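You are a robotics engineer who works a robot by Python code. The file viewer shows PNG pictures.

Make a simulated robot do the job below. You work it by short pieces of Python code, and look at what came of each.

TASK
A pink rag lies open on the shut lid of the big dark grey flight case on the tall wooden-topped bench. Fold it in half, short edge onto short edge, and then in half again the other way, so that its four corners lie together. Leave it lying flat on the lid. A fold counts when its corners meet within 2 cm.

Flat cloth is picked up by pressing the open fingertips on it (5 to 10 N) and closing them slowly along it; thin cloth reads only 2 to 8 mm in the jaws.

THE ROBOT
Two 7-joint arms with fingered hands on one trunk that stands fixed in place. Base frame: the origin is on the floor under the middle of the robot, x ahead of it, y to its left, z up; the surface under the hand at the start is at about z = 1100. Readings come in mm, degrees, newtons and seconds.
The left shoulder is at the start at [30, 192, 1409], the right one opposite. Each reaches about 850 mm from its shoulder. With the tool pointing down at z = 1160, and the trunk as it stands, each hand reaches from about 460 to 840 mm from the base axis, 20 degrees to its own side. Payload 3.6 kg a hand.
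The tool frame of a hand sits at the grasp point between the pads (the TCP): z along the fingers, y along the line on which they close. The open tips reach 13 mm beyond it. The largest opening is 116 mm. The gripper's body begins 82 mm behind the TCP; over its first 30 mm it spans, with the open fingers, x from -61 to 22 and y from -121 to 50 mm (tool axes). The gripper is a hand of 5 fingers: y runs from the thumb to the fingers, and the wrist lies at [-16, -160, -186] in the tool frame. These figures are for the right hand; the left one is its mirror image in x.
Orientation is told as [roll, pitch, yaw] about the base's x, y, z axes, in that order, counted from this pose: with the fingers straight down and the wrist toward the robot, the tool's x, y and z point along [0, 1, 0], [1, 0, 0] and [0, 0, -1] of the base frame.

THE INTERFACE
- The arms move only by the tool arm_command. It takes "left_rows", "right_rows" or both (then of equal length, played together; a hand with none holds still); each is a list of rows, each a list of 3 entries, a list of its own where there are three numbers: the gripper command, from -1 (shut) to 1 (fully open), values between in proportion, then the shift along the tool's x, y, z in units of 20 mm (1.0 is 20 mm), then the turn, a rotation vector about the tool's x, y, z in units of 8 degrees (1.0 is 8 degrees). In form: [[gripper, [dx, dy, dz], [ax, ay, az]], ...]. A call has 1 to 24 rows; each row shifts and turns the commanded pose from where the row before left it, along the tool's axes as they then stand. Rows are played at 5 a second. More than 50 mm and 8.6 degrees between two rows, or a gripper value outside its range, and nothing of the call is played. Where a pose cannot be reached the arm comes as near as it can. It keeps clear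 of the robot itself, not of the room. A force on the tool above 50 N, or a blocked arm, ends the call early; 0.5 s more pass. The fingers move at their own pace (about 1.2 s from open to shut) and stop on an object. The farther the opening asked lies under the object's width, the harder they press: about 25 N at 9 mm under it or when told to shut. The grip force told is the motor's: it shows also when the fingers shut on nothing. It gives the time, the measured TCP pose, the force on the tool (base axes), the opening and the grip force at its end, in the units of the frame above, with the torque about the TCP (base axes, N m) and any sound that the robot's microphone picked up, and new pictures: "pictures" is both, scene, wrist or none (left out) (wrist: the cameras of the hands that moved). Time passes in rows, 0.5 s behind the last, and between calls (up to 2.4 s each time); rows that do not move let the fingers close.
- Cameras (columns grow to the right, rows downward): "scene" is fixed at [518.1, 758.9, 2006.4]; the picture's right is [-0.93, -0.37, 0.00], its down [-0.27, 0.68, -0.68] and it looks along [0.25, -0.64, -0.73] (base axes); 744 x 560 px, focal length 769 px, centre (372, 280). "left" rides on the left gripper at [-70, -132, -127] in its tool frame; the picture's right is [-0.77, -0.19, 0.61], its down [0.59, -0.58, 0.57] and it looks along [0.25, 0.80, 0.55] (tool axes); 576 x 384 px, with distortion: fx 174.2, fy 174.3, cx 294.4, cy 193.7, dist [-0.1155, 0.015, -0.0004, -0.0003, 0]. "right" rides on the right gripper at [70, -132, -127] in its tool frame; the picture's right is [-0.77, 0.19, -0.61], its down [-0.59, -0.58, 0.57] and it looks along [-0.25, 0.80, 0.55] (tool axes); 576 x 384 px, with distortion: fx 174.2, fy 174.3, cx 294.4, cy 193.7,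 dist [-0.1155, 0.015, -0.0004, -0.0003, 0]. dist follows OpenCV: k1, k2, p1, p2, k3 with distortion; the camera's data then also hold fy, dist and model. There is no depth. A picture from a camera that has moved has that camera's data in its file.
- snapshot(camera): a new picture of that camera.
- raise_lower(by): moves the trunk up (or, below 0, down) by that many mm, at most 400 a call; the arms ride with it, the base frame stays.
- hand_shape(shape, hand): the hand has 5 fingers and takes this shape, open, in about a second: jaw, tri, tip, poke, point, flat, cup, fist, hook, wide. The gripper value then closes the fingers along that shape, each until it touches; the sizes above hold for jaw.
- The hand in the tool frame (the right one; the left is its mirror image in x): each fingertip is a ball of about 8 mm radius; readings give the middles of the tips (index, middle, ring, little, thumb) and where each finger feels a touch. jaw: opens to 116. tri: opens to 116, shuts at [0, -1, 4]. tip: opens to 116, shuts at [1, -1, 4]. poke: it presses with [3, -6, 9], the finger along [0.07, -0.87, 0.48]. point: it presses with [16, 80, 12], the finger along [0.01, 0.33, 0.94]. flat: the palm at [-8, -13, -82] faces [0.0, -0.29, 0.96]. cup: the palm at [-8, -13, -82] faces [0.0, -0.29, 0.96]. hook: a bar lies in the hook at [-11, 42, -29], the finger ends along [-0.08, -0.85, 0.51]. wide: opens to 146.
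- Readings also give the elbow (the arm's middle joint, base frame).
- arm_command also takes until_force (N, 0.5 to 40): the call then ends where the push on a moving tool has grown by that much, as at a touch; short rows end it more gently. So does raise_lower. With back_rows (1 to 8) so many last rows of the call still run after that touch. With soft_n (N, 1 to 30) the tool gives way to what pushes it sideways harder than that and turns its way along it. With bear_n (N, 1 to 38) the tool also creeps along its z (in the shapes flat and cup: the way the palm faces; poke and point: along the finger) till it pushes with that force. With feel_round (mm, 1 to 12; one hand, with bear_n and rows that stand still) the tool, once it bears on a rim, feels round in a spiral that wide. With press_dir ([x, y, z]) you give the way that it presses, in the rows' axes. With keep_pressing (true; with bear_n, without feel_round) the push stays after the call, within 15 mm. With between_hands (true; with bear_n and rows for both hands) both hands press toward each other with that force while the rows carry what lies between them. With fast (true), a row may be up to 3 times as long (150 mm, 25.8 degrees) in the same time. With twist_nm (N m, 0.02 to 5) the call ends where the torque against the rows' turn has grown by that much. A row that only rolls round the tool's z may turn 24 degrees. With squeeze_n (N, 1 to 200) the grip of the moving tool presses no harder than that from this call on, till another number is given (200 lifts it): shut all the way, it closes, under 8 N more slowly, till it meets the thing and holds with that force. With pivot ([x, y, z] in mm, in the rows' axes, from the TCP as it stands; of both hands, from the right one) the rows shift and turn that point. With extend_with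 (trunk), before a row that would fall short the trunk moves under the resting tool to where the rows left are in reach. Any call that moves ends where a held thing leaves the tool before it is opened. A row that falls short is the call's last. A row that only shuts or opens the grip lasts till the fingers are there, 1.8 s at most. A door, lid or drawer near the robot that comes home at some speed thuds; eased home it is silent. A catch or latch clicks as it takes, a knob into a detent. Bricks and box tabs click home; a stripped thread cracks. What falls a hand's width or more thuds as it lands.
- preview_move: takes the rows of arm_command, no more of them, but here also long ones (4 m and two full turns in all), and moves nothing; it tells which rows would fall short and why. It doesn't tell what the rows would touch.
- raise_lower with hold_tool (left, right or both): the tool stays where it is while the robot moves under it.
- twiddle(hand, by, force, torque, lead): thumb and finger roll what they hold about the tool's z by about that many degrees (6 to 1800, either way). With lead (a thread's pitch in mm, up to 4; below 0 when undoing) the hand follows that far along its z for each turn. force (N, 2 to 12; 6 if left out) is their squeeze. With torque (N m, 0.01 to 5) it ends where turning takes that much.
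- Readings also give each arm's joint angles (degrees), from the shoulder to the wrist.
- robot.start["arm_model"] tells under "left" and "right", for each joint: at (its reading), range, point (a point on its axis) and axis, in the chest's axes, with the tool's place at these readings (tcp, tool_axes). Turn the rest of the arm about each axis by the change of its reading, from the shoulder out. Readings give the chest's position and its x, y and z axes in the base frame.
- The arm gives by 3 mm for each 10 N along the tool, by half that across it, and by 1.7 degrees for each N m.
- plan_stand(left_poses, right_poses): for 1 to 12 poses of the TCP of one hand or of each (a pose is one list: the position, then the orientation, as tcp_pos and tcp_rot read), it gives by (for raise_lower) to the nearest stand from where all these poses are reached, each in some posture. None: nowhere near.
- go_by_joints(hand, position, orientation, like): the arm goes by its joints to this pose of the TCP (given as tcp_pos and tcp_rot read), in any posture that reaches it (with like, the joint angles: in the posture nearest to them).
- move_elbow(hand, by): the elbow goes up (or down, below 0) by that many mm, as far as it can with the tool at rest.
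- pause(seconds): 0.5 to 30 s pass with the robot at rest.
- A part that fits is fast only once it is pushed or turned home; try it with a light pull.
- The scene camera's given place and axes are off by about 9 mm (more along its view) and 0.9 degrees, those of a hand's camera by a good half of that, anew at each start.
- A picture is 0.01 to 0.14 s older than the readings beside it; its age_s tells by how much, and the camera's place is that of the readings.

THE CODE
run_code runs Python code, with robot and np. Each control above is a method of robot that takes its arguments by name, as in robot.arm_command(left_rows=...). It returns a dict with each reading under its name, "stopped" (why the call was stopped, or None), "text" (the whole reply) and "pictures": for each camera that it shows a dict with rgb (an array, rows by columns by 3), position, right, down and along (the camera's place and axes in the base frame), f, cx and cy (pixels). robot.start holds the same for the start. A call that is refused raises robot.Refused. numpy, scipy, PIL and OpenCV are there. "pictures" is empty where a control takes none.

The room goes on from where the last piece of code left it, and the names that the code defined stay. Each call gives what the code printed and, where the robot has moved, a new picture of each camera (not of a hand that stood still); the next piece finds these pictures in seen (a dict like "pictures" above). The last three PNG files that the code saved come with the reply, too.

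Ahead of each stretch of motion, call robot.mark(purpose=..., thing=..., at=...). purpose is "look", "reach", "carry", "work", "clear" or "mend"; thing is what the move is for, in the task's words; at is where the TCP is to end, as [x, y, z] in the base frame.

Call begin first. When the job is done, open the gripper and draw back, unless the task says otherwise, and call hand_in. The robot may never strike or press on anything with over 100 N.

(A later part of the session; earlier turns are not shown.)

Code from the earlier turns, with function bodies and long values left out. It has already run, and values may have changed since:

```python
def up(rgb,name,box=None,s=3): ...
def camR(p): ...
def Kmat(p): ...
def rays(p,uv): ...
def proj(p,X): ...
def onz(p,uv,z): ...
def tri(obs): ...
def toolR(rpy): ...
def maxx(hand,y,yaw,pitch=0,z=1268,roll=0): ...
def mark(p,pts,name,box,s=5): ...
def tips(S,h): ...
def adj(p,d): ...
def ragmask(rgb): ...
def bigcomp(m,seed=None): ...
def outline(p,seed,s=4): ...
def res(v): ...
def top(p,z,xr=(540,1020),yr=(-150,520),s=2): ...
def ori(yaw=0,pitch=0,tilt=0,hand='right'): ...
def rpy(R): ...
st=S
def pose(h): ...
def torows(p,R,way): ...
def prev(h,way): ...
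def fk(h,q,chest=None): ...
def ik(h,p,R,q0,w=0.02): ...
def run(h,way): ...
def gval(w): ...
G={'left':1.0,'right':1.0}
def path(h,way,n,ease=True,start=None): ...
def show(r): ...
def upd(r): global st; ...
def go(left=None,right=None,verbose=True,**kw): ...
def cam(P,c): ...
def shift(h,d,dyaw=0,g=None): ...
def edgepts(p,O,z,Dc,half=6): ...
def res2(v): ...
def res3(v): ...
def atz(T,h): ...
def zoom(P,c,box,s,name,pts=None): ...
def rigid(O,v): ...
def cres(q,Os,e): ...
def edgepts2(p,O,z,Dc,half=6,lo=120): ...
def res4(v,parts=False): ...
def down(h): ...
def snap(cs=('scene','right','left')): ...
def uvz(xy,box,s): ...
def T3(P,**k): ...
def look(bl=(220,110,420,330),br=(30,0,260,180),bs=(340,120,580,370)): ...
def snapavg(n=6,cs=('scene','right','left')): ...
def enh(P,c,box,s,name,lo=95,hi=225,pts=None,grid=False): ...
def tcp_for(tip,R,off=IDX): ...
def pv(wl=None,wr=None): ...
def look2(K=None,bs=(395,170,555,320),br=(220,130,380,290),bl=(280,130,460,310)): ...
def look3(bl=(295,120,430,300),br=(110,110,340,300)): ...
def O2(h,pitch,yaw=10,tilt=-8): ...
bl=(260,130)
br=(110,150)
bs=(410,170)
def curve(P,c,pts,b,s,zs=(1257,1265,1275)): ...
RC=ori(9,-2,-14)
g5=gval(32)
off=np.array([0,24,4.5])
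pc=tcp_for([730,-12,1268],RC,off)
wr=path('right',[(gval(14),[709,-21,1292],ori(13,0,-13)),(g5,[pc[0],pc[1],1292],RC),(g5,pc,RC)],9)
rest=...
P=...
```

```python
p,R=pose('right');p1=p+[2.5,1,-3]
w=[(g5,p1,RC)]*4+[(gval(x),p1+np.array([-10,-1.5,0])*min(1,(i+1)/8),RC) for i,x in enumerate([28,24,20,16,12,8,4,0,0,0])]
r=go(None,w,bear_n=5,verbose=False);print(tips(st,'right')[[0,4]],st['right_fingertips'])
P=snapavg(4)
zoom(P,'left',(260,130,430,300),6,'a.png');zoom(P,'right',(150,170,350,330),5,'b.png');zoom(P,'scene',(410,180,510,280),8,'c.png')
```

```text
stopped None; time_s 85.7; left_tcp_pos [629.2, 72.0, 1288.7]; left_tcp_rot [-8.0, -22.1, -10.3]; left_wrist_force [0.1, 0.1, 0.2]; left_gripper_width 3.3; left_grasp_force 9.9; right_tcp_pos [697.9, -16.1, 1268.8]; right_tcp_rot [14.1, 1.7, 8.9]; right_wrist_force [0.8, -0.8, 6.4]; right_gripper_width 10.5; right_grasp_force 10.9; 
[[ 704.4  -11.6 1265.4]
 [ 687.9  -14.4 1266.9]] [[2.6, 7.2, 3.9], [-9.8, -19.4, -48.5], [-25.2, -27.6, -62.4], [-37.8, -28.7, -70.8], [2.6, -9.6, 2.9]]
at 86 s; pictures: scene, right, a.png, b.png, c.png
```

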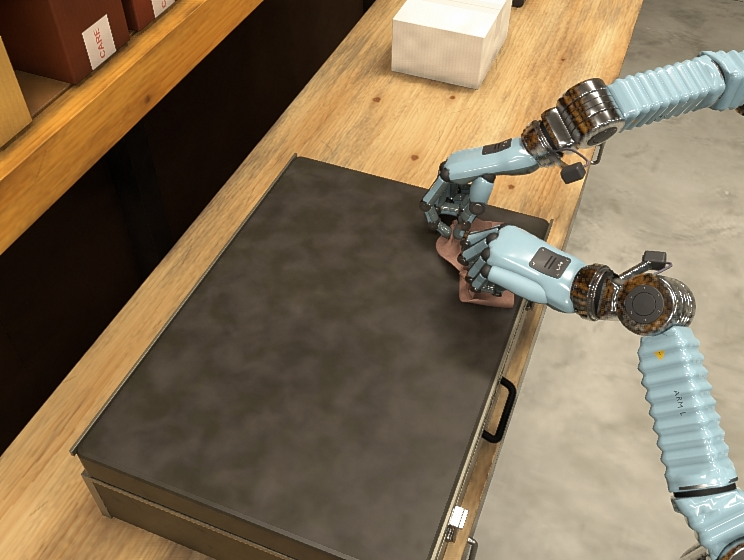

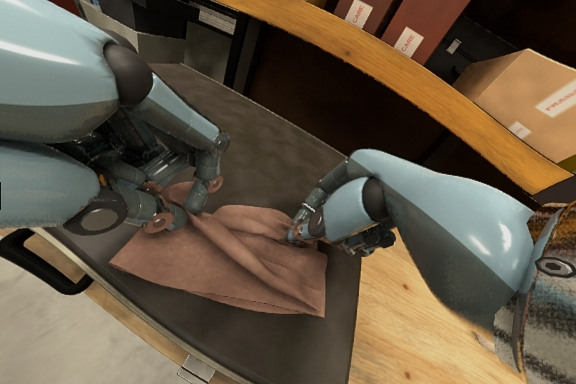

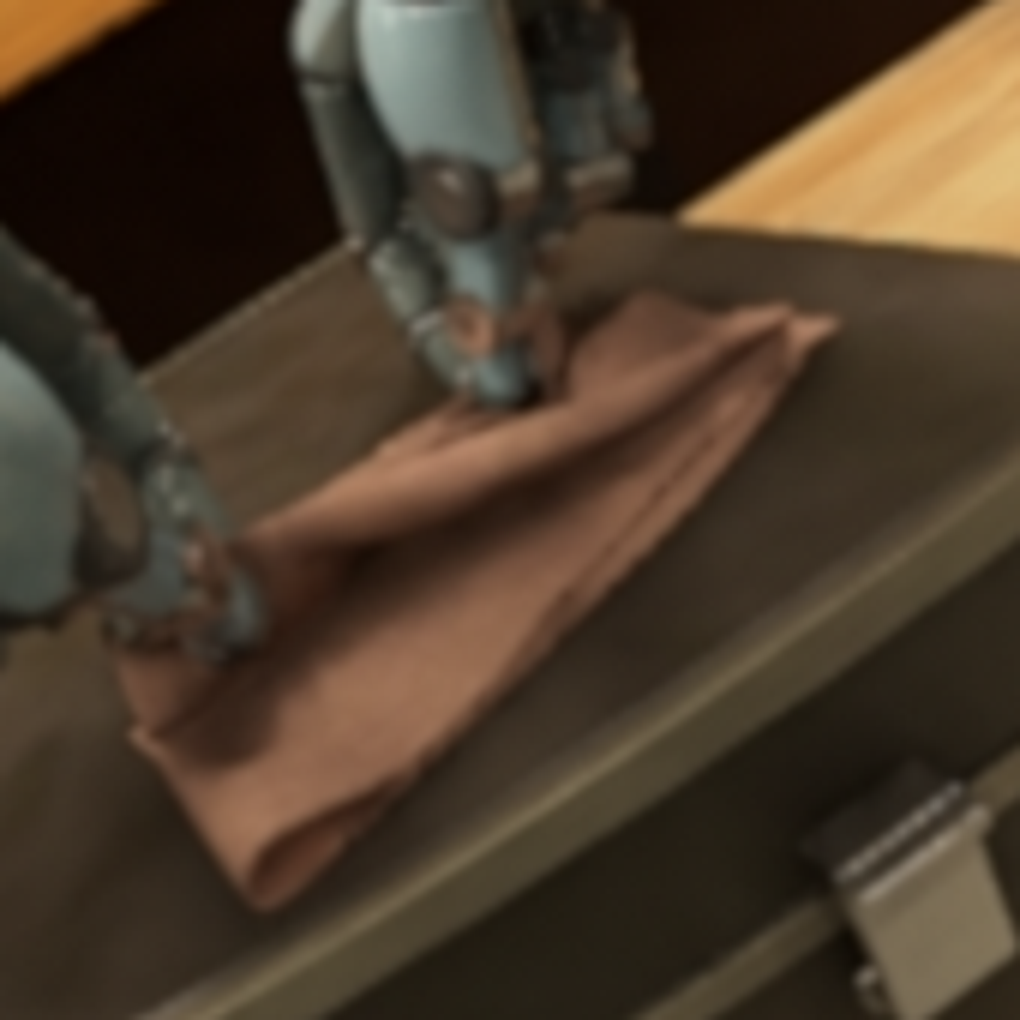

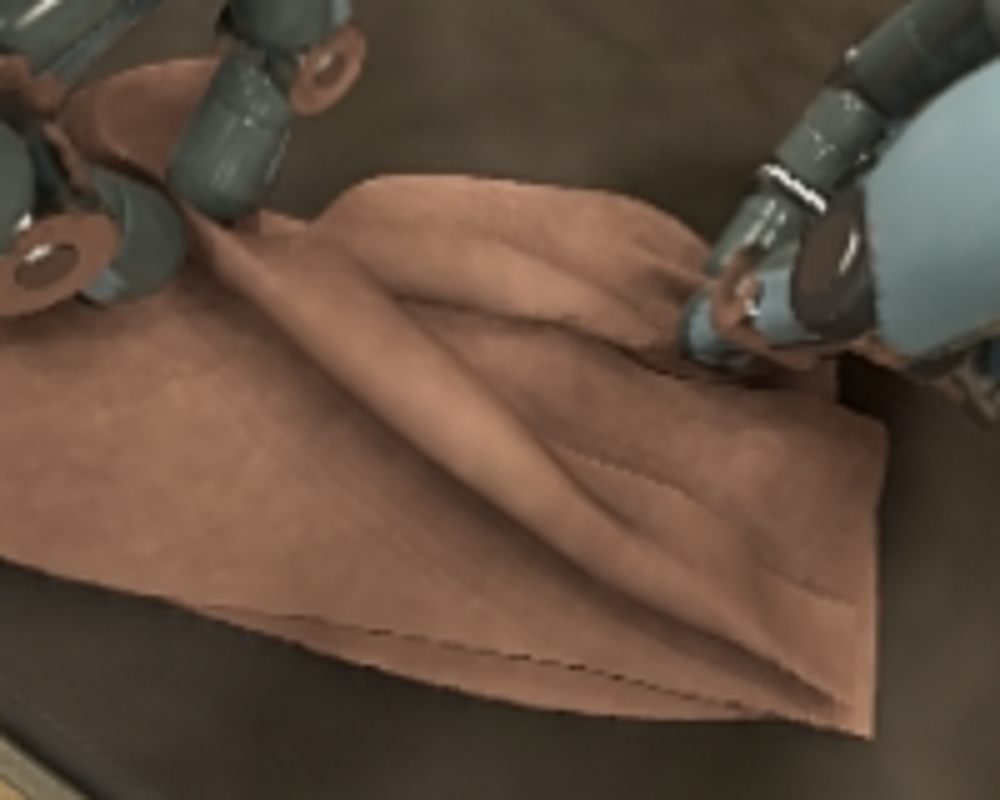

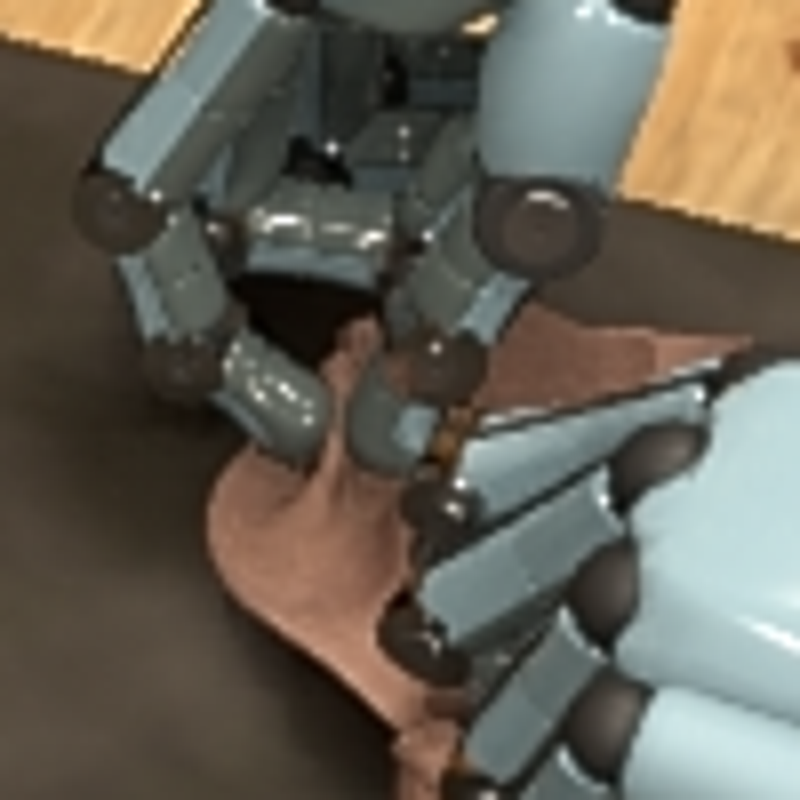

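```python
wr=path('right',[(-1,[694,-18,1286],ori(12,0,-14)),(-1,[680,-24,1302],ori(20,7,-13))],6)
if pv(None,wr):
    robot.mark(purpose='mend',thing='stray far corner of the pink rag, onto the other corners',at=[648,-40,1283])
    r=go(None,wr,verbose=False);print(tips(st,'right')[[0,4]])
    P=snapavg(5)
    zoom(P,'left',(260,130,430,300),6,'a.png');zoom(P,'right',(110,150,350,350),5,'b.png');zoom(P,'scene',(410,170,550,320),6,'c.png')
```

```text
['every row is in reach']
stopped None; time_s 87.5; left_tcp_pos [629.6, 71.8, 1288.5]; left_tcp_rot [-8.0, -22.1, -10.3]; left_wrist_force [1.1, -0.6, -0.4]; left_gripper_width 3.3; left_grasp_force 9.6; right_tcp_pos [679.3, -23.1, 1296.3]; right_tcp_rot [12.9, -6.5, 20.1]; right_wrist_force [0.3, -0.4, 0.1]; right_gripper_width 10.4; right_grasp_force 10.6; 
[[ 684.7  -18.  1293.1]
 [ 670.4  -23.7 1292.1]]
at 90 s; pictures: scene, right, a.png, b.png, c.png
```

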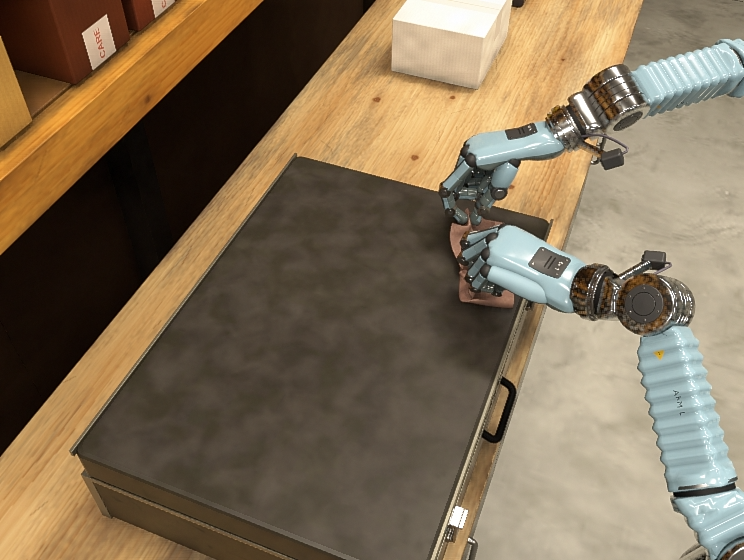

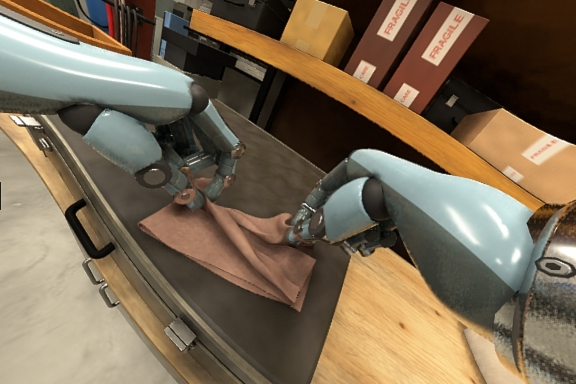

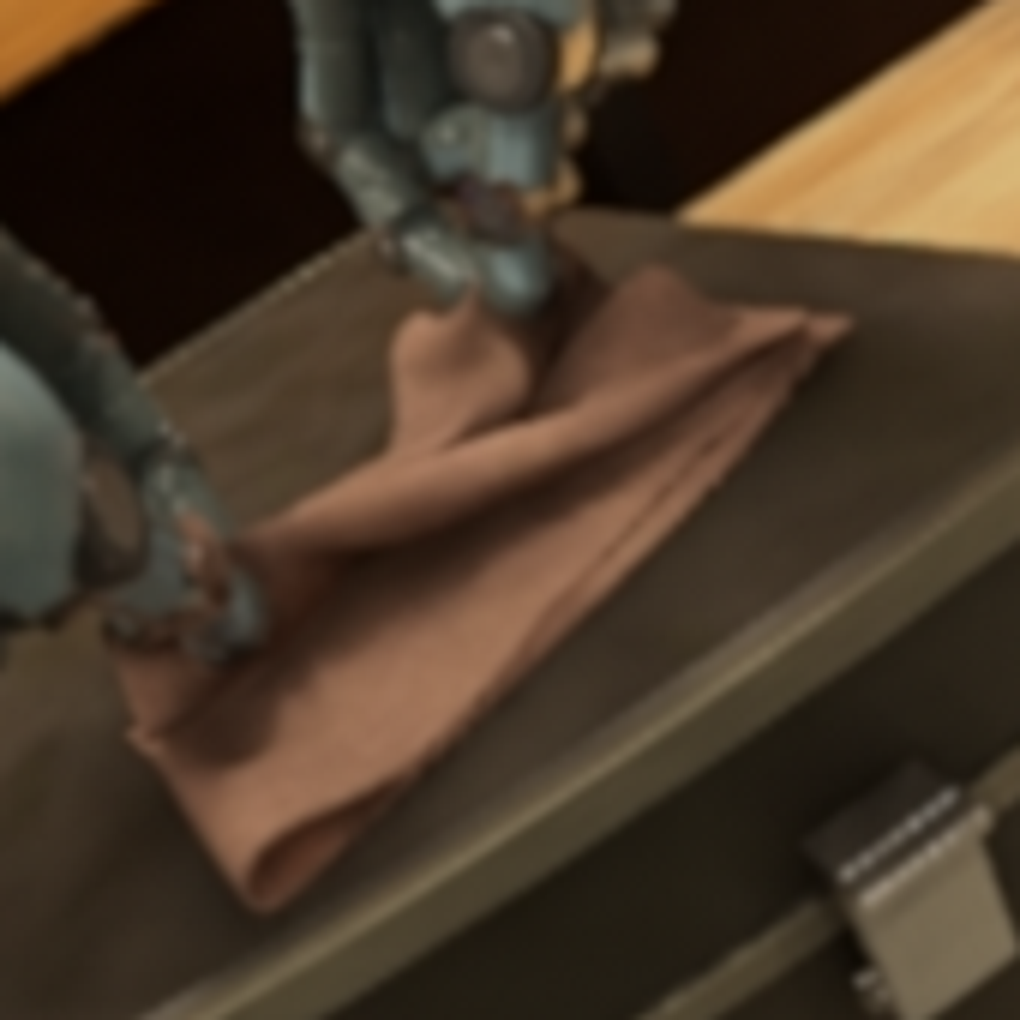

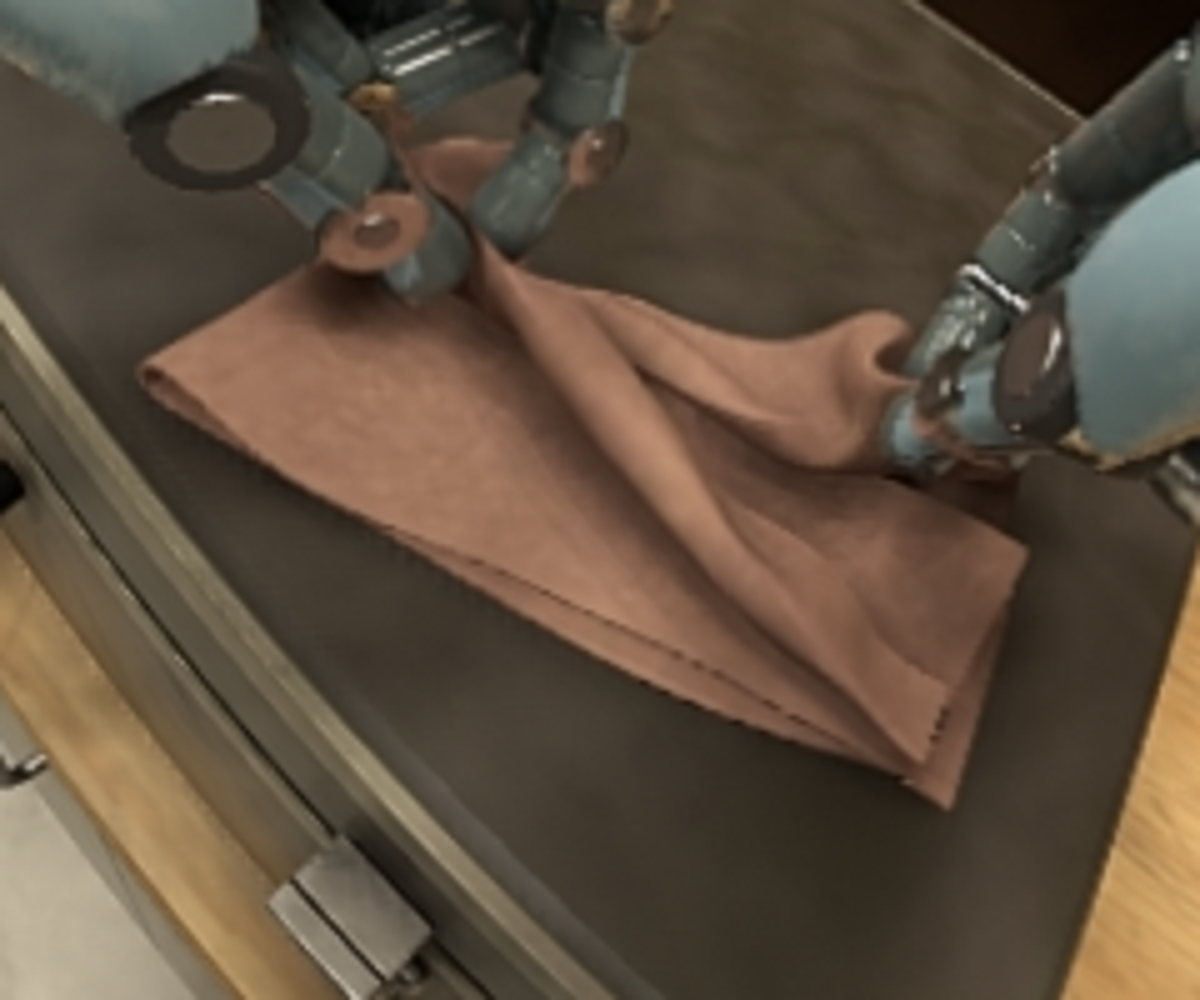

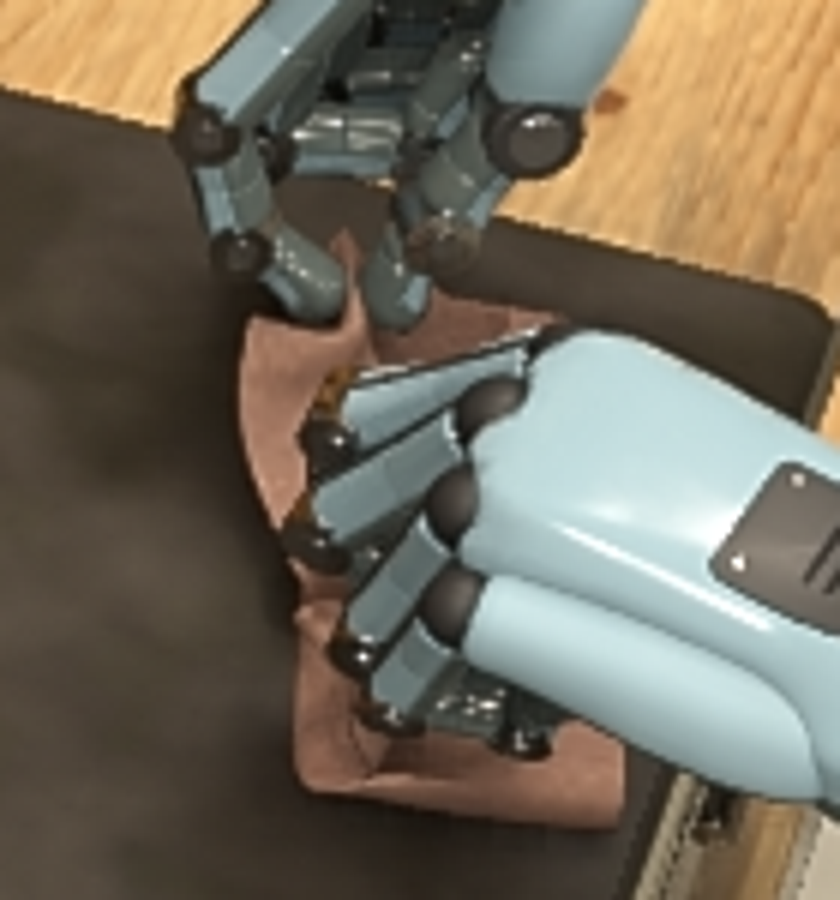

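```python
P15=P
bl=(260,130);br=(110,150);bs=(410,170)
print('up near',T3(P,right=((950,810),br,5),left=((855,318),bl,6)))
print('low near',T3(P,right=((902,780),br,5),left=((815,362),bl,6)))
print('inner corner',T3(P,right=((925,765),br,5),left=((808,310),bl,6)))
print('inner fold end',T3(P,right=((1028,550),br,5),left=((655,264),bl,6)))
print('fold near',T3(P,right=((137,372),br,5),left=((247,890),bl,6),scene=((622,822),bs,6)))
print('kink',onz(cam(P,'scene'),uvz((300,785),bs,6),1263),'flap outline',[onz(cam(P,'scene'),uvz(xy,bs,6),1285)[0] for xy in [(252,318),(240,400),(345,230)]])
print('flap tip',T3(P,right=((880,312),br,5),left=((410,315),bl,6),scene=((252,320),bs,6)))
```

```text
up near (array([ 631.6,  -72.3, 1255.8]), np.float64(0.3))
low near (array([ 633.5,  -61.9, 1251.1]), np.float64(1.2))
inner corner (array([ 629.9,  -62.2, 1264.6]), np.float64(0.4))
inner fold end (array([ 681.9,  -59.1, 1272. ]), np.float64(1.2))
fold near (array([ 580.2,   88.3, 1261.4]), np.float64(1.3))
kink [[ 647.8  107.3 1263. ]] flap outline [array([ 698.3,  -10.3, 1285. ]), array([ 692.4,   17.5, 1285. ]), array([ 687. ,  -48.6, 1285. ])]
flap tip (array([ 694.6,   -0.8, 1291.9]), np.float64(2.3))
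at 90 s; pictures: none, as the robot has not moved
```

```python
for yaw in [42,36,30]:
    RE=ori(yaw,18,-10)
    wr=path('right',[(-1,[662,-30,1299],ori((20+yaw)/2,13,-12)),(-1,[646,-36,1283],RE)],9)
    wl=path('left',[(-1,[620,70,1287],O2('left',22,7)),(-1,[611,68,1279],O2('left',22,4))],9)
    if pv(wl,wr): break
else: wl=None
print(yaw)
if wl is not None:
    robot.mark(purpose='work',thing='second fold of the pink rag',at=[646,-36,1283])
    r=go(wl,wr,verbose=False);print(tips(st,'left')[[0,4]],tips(st,'right')[[0,4]],st['right_joint angles'])
    P=snapavg(5)
    zoom(P,'left',(260,130,430,300),6,'a.png');zoom(P,'right',(130,130,350,330),5,'b.png');zoom(P,'scene',(420,170,560,320),6,'c.png')
```

```text
['right hand would fall short: row 8, 9 (row 8: joint 7 at its end (1 is at the shoulder); short by 5.0 mm and 2.0 degrees; another posture of the arm reaches the last pose; with extend_with the robot looks for a place from which the rows are in reach)']
['every row is in reach']
36
stopped None; time_s 92.9; left_tcp_pos [611.9, 69.2, 1279.9]; left_tcp_rot [-7.9, -21.9, -4.1]; left_wrist_force [0.1, 0.1, 0.1]; left_gripper_width 3.3; left_grasp_force 10.2; right_tcp_pos [646.2, -38.9, 1286.2]; right_tcp_rot [10.1, -18.5, 36.2]; right_wrist_force [0.8, 0.0, 0.2]; right_gripper_width 10.4; right_grasp_force 9.5; 
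[[ 621.1   66.2 1279.8]
 [ 606.8   68.6 1274.4]] [[ 650.5  -32.3 1284.4]
 [ 638.8  -41.4 1280.2]] [72.6, 59.0, -67.0, 90.6, -97.7, 21.5, -162.6]
at 95 s; pictures: scene, right, left, a.png, b.png, c.png
```

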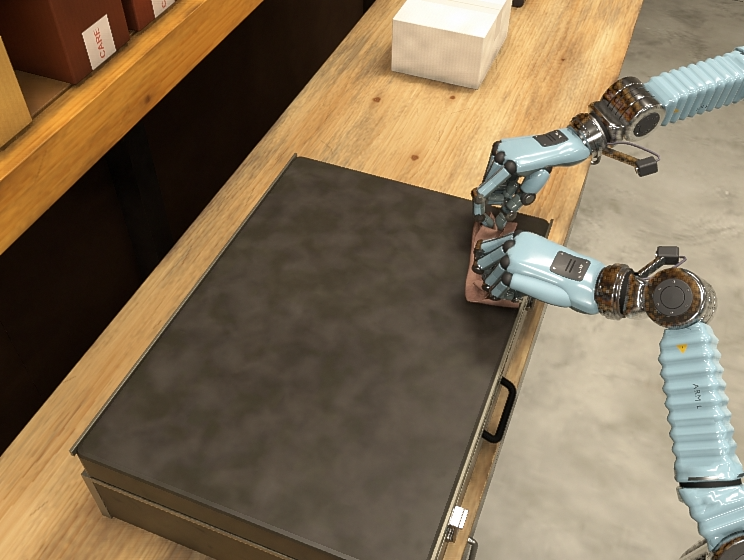

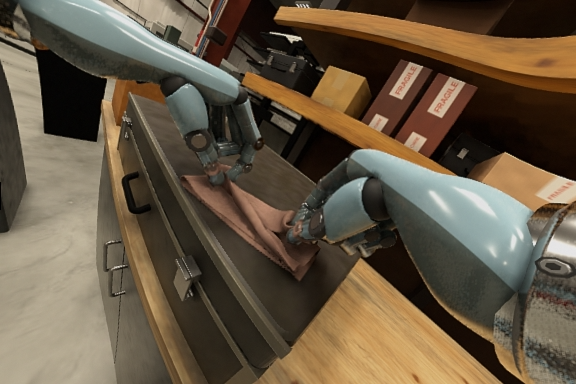

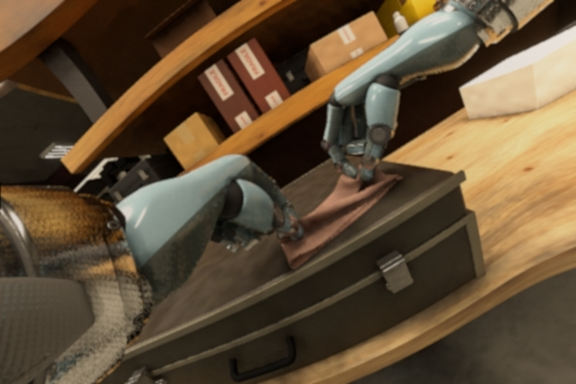

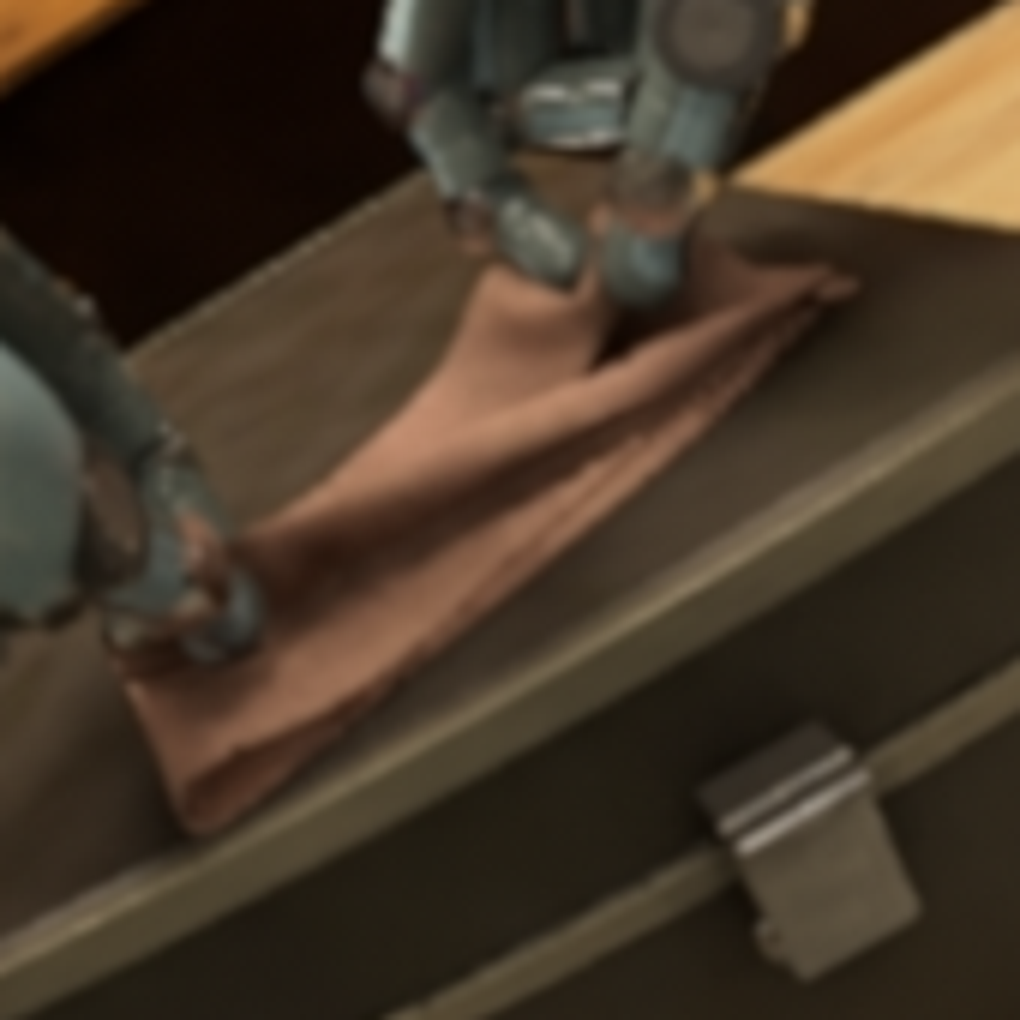

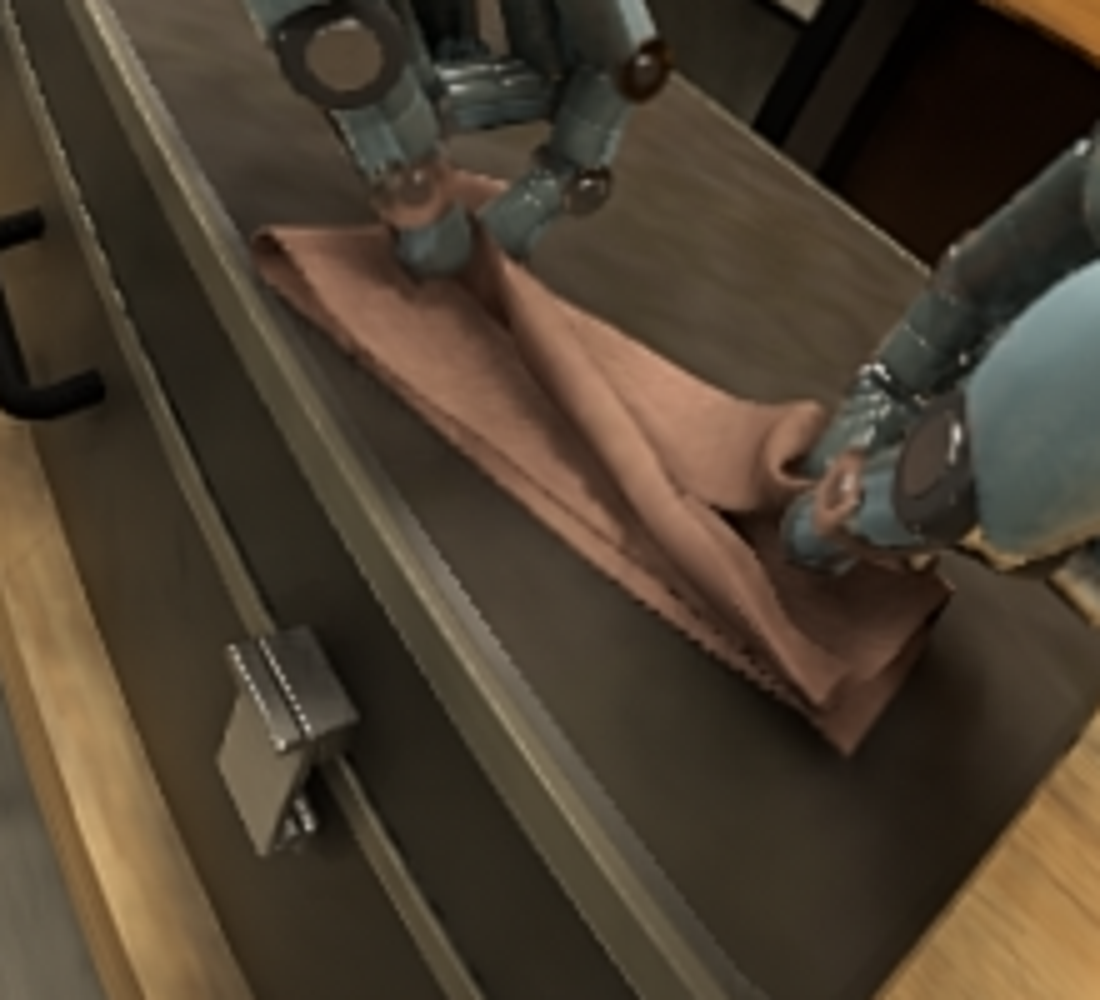

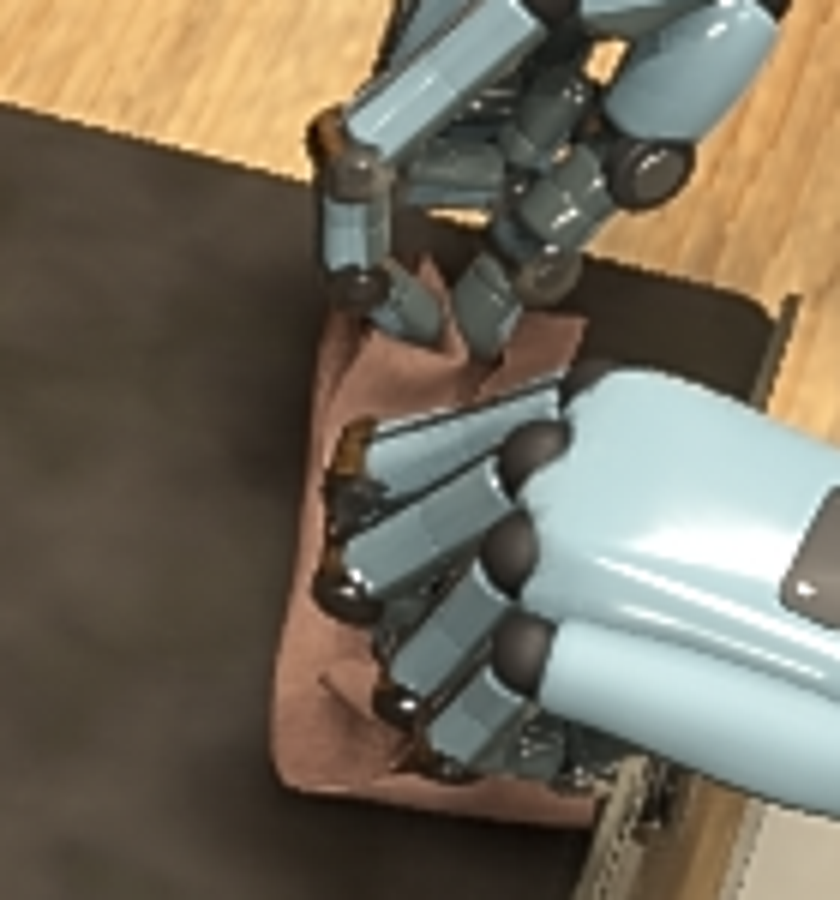

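```python
p,R=pose('right')
wr=[(gval(x),p+np.array([-2,-1,9])*(i+1)/5,R) for i,x in enumerate([10,18,26,34,42])]
if pv(None,wr):
    robot.mark(purpose='clear',thing='pink rag',at=(p+[-2,-1,9]).round().tolist())
    r=go(None,wr,verbose=False);print(tips(st,'right')[[0,4]])
    P=snapavg(5)
    zoom(P,'left',(260,130,430,300),6,'a.png');zoom(P,'right',(130,130,350,330),5,'b.png');zoom(P,'scene',(420,170,560,320),6,'c.png')
```

```text
['every row is in reach']
stopped None; time_s 98.2; left_tcp_pos [611.9, 69.3, 1279.9]; left_tcp_rot [-7.9, -21.9, -4.1]; left_wrist_force [0.6, 0.3, 0.3]; left_gripper_width 3.3; left_grasp_force 9.9; right_tcp_pos [644.0, -38.1, 1294.5]; right_tcp_rot [10.1, -18.4, 36.1]; right_wrist_force [-1.0, -0.1, 0.2]; right_gripper_width 42.7; right_grasp_force 0.0; 
[[ 667.4  -20.5 1299.3]
 [ 621.3  -52.4 1281.2]]
at 98 s; pictures: scene, right, a.png, b.png, c.png
```

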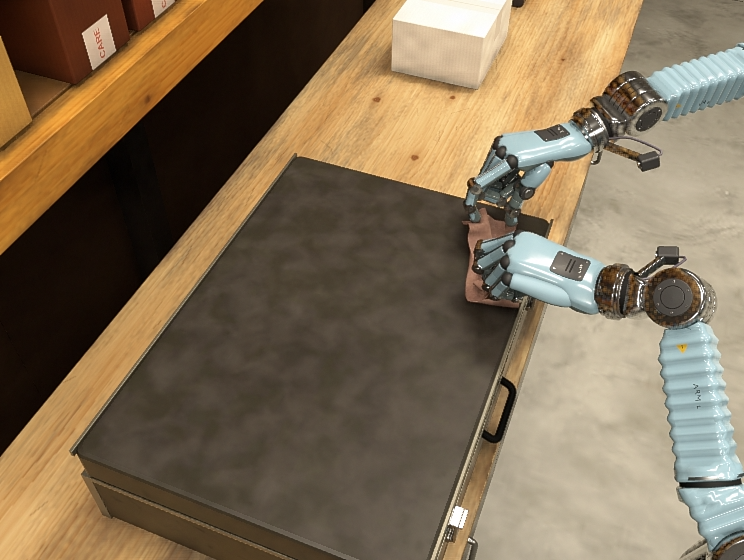

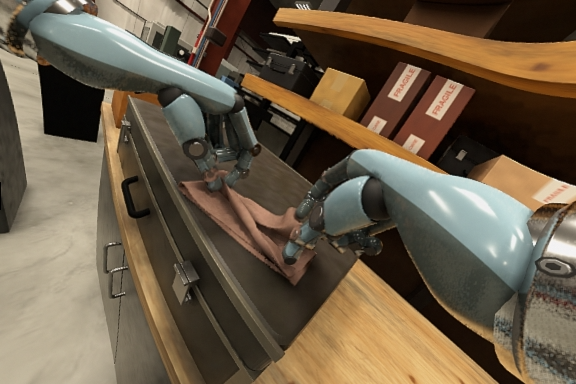

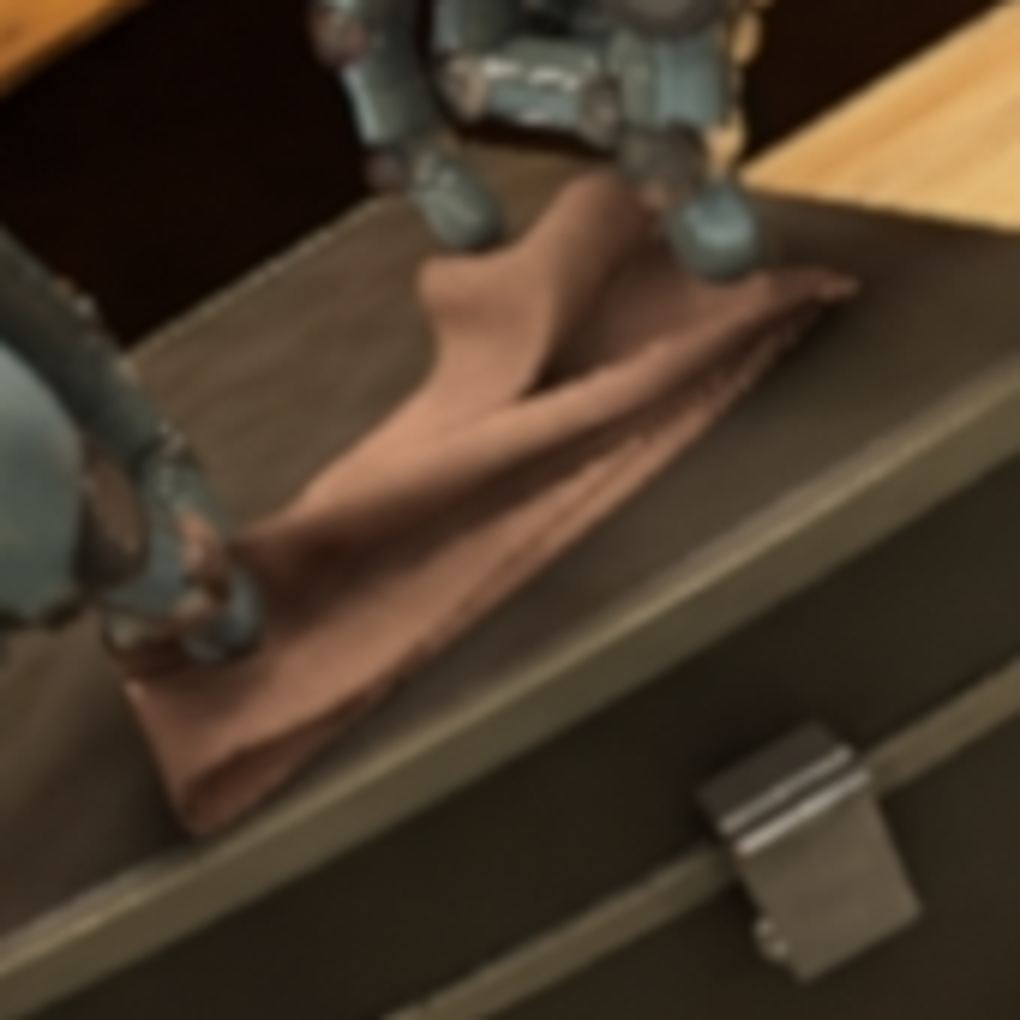

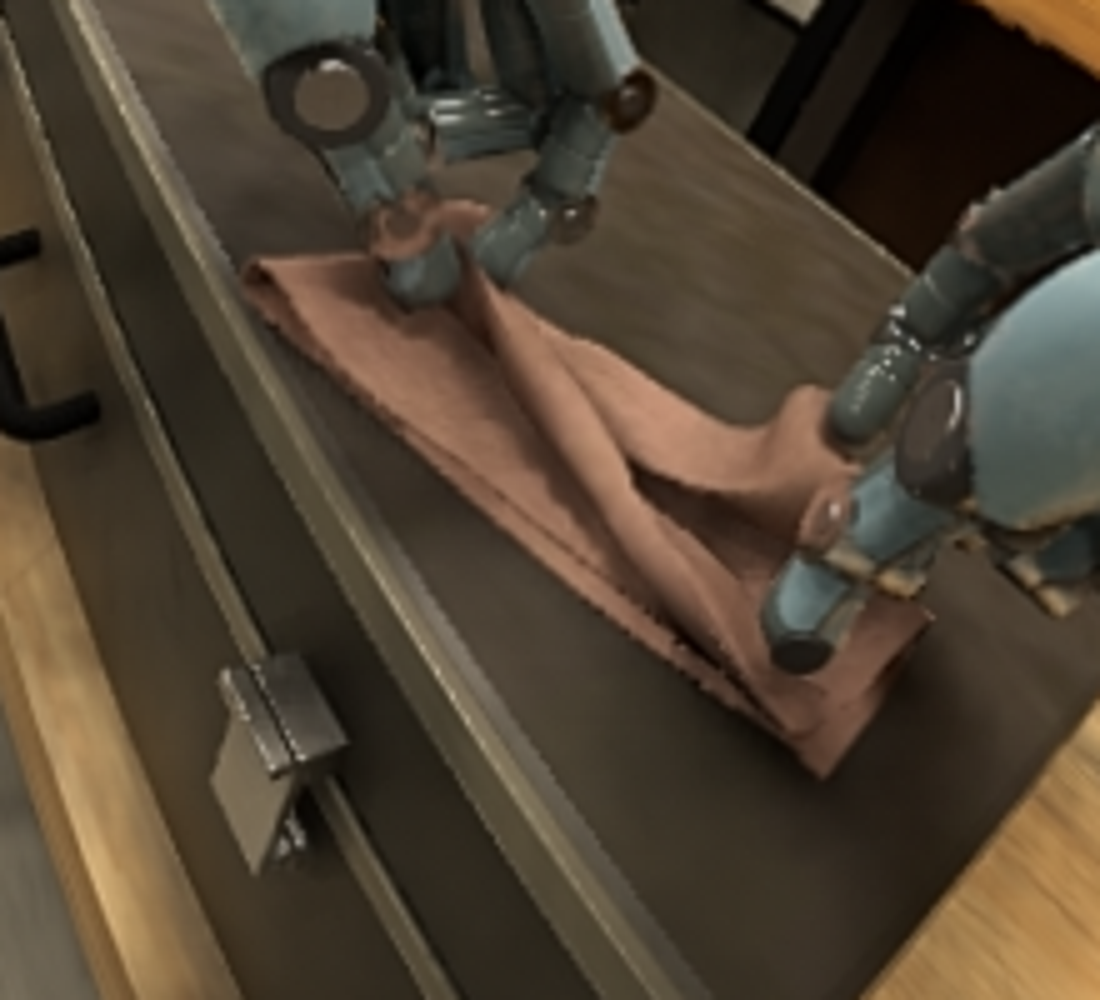

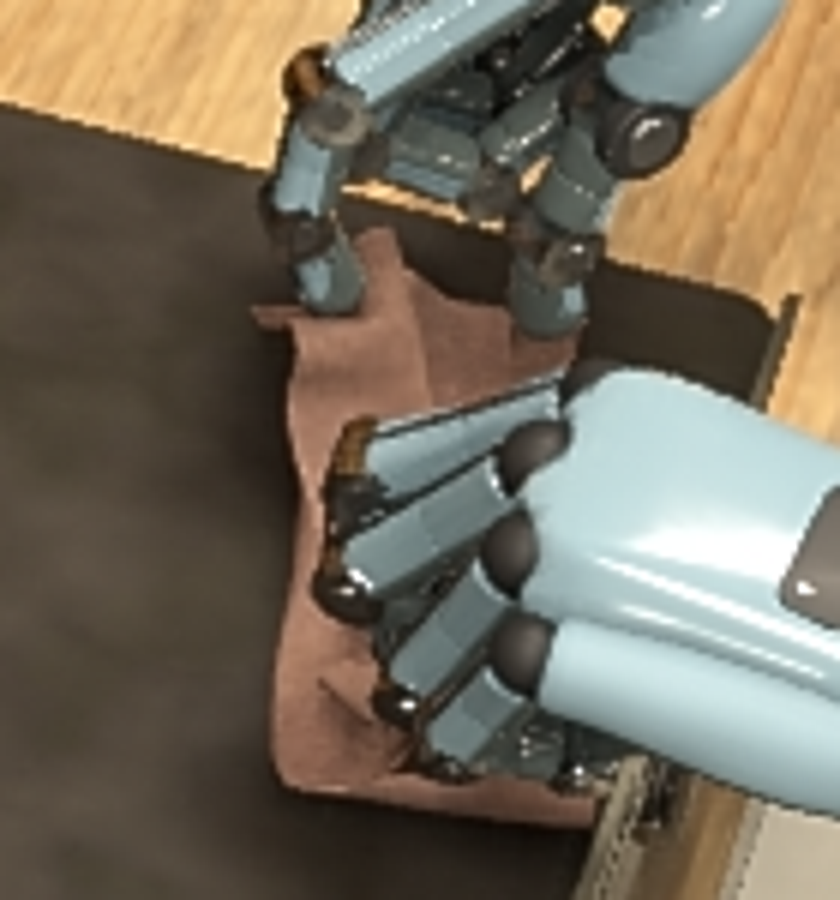

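```python
P=snapavg(4)
print(tips(st,'right')); print(tips(st,'left'))
```

```text
[[ 667.4  -20.5 1299.3]
 [ 629.4  -68.9 1325.8]
 [ 632.4  -88.7 1330.8]
 [ 636.  -102.6 1335.6]
 [ 621.3  -52.4 1281.2]]
[[ 621.1   66.3 1279.8]
 [ 582.5   87.8 1319.3]
 [ 568.7  107.7 1327.8]
 [ 565.8  119.9 1330.5]
 [ 606.8   68.7 1274.4]]
at 98 s; pictures: none, as the robot has not moved
```

```python
bl=(260,130,430,300);br=(130,130,350,330);bs=(420,170,560,320)
zoom(P,'left',bl,6,'a.png');zoom(P,'right',br,5,'b.png');zoom(P,'scene',bs,7,'c.png')
```

```text
at 98 s; pictures: a.png, b.png, c.png
```

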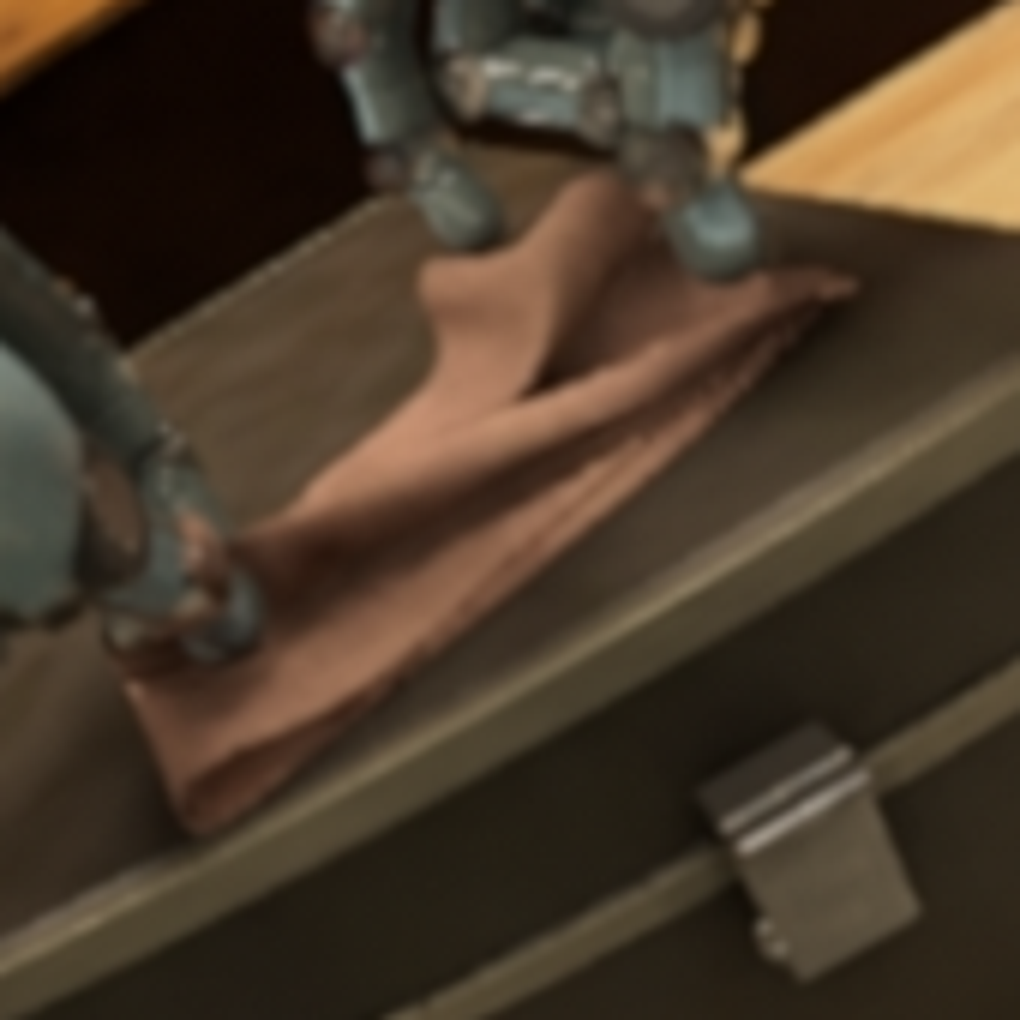

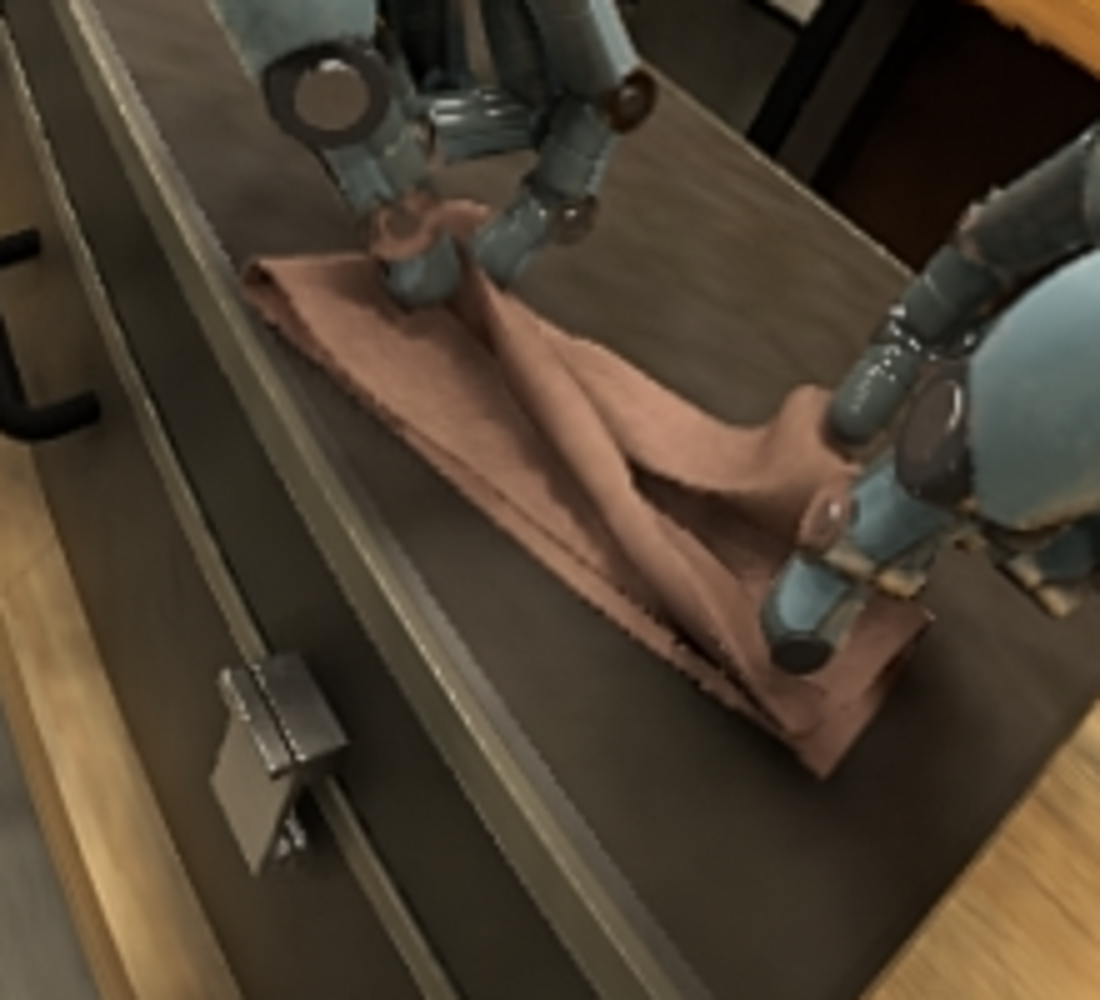

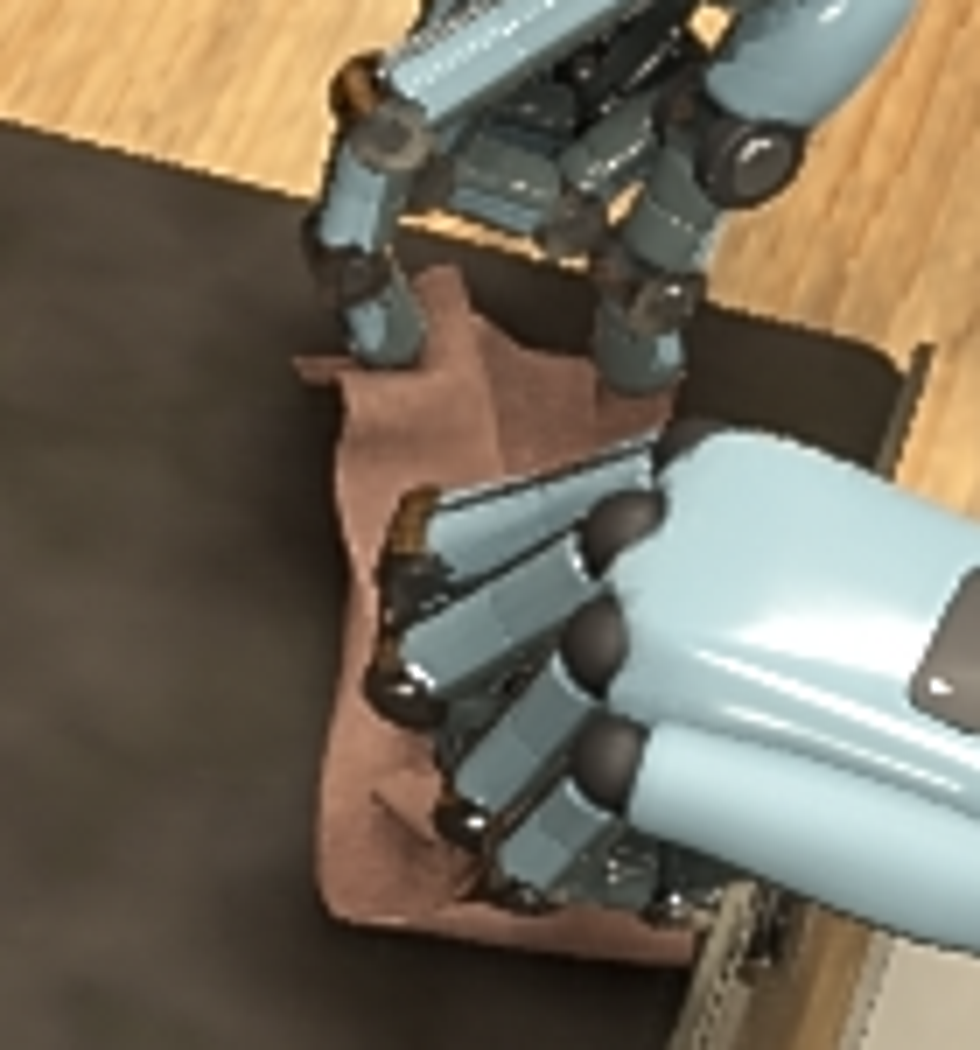

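```python
print(T3(P,left=((425,268),bl,6),right=((810,385),br,5),scene=((295,360),bs,7)))
print(T3(P,left=((425,268),bl,6),scene=((295,360),bs,7)))
print(T3(P,left=((425,268),bl,6),right=((810,385),br,5)))
print(T3(P,right=((810,385),br,5),scene=((295,360),bs,7)))
print('hump',T3(P,left=((600,172),bl,6),scene=((440,266),bs,7)))
bl2=(315,145,415,225);br2=(230,185,330,295);bs2=(450,195,530,260)
enh(P,'left',bl2,11,'a.png',60,210);enh(P,'right',br2,10,'b.png',60,210);enh(P,'scene',bs2,13,'c.png',60,210)
```

```text
(array([ 680.1,   -5.1, 1292.8]), np.float64(4.0))
(array([ 683.7,   -8.3, 1292.5]), np.float64(1.2))
(array([ 668.9,   -5.4, 1294.6]), np.float64(0.3))
(array([ 680.4,   -3.7, 1293.5]), np.float64(3.7))
hump (array([ 665. ,  -49.9, 1293. ]), np.float64(0.6))
at 98 s; pictures: a.png, b.png, c.png
```

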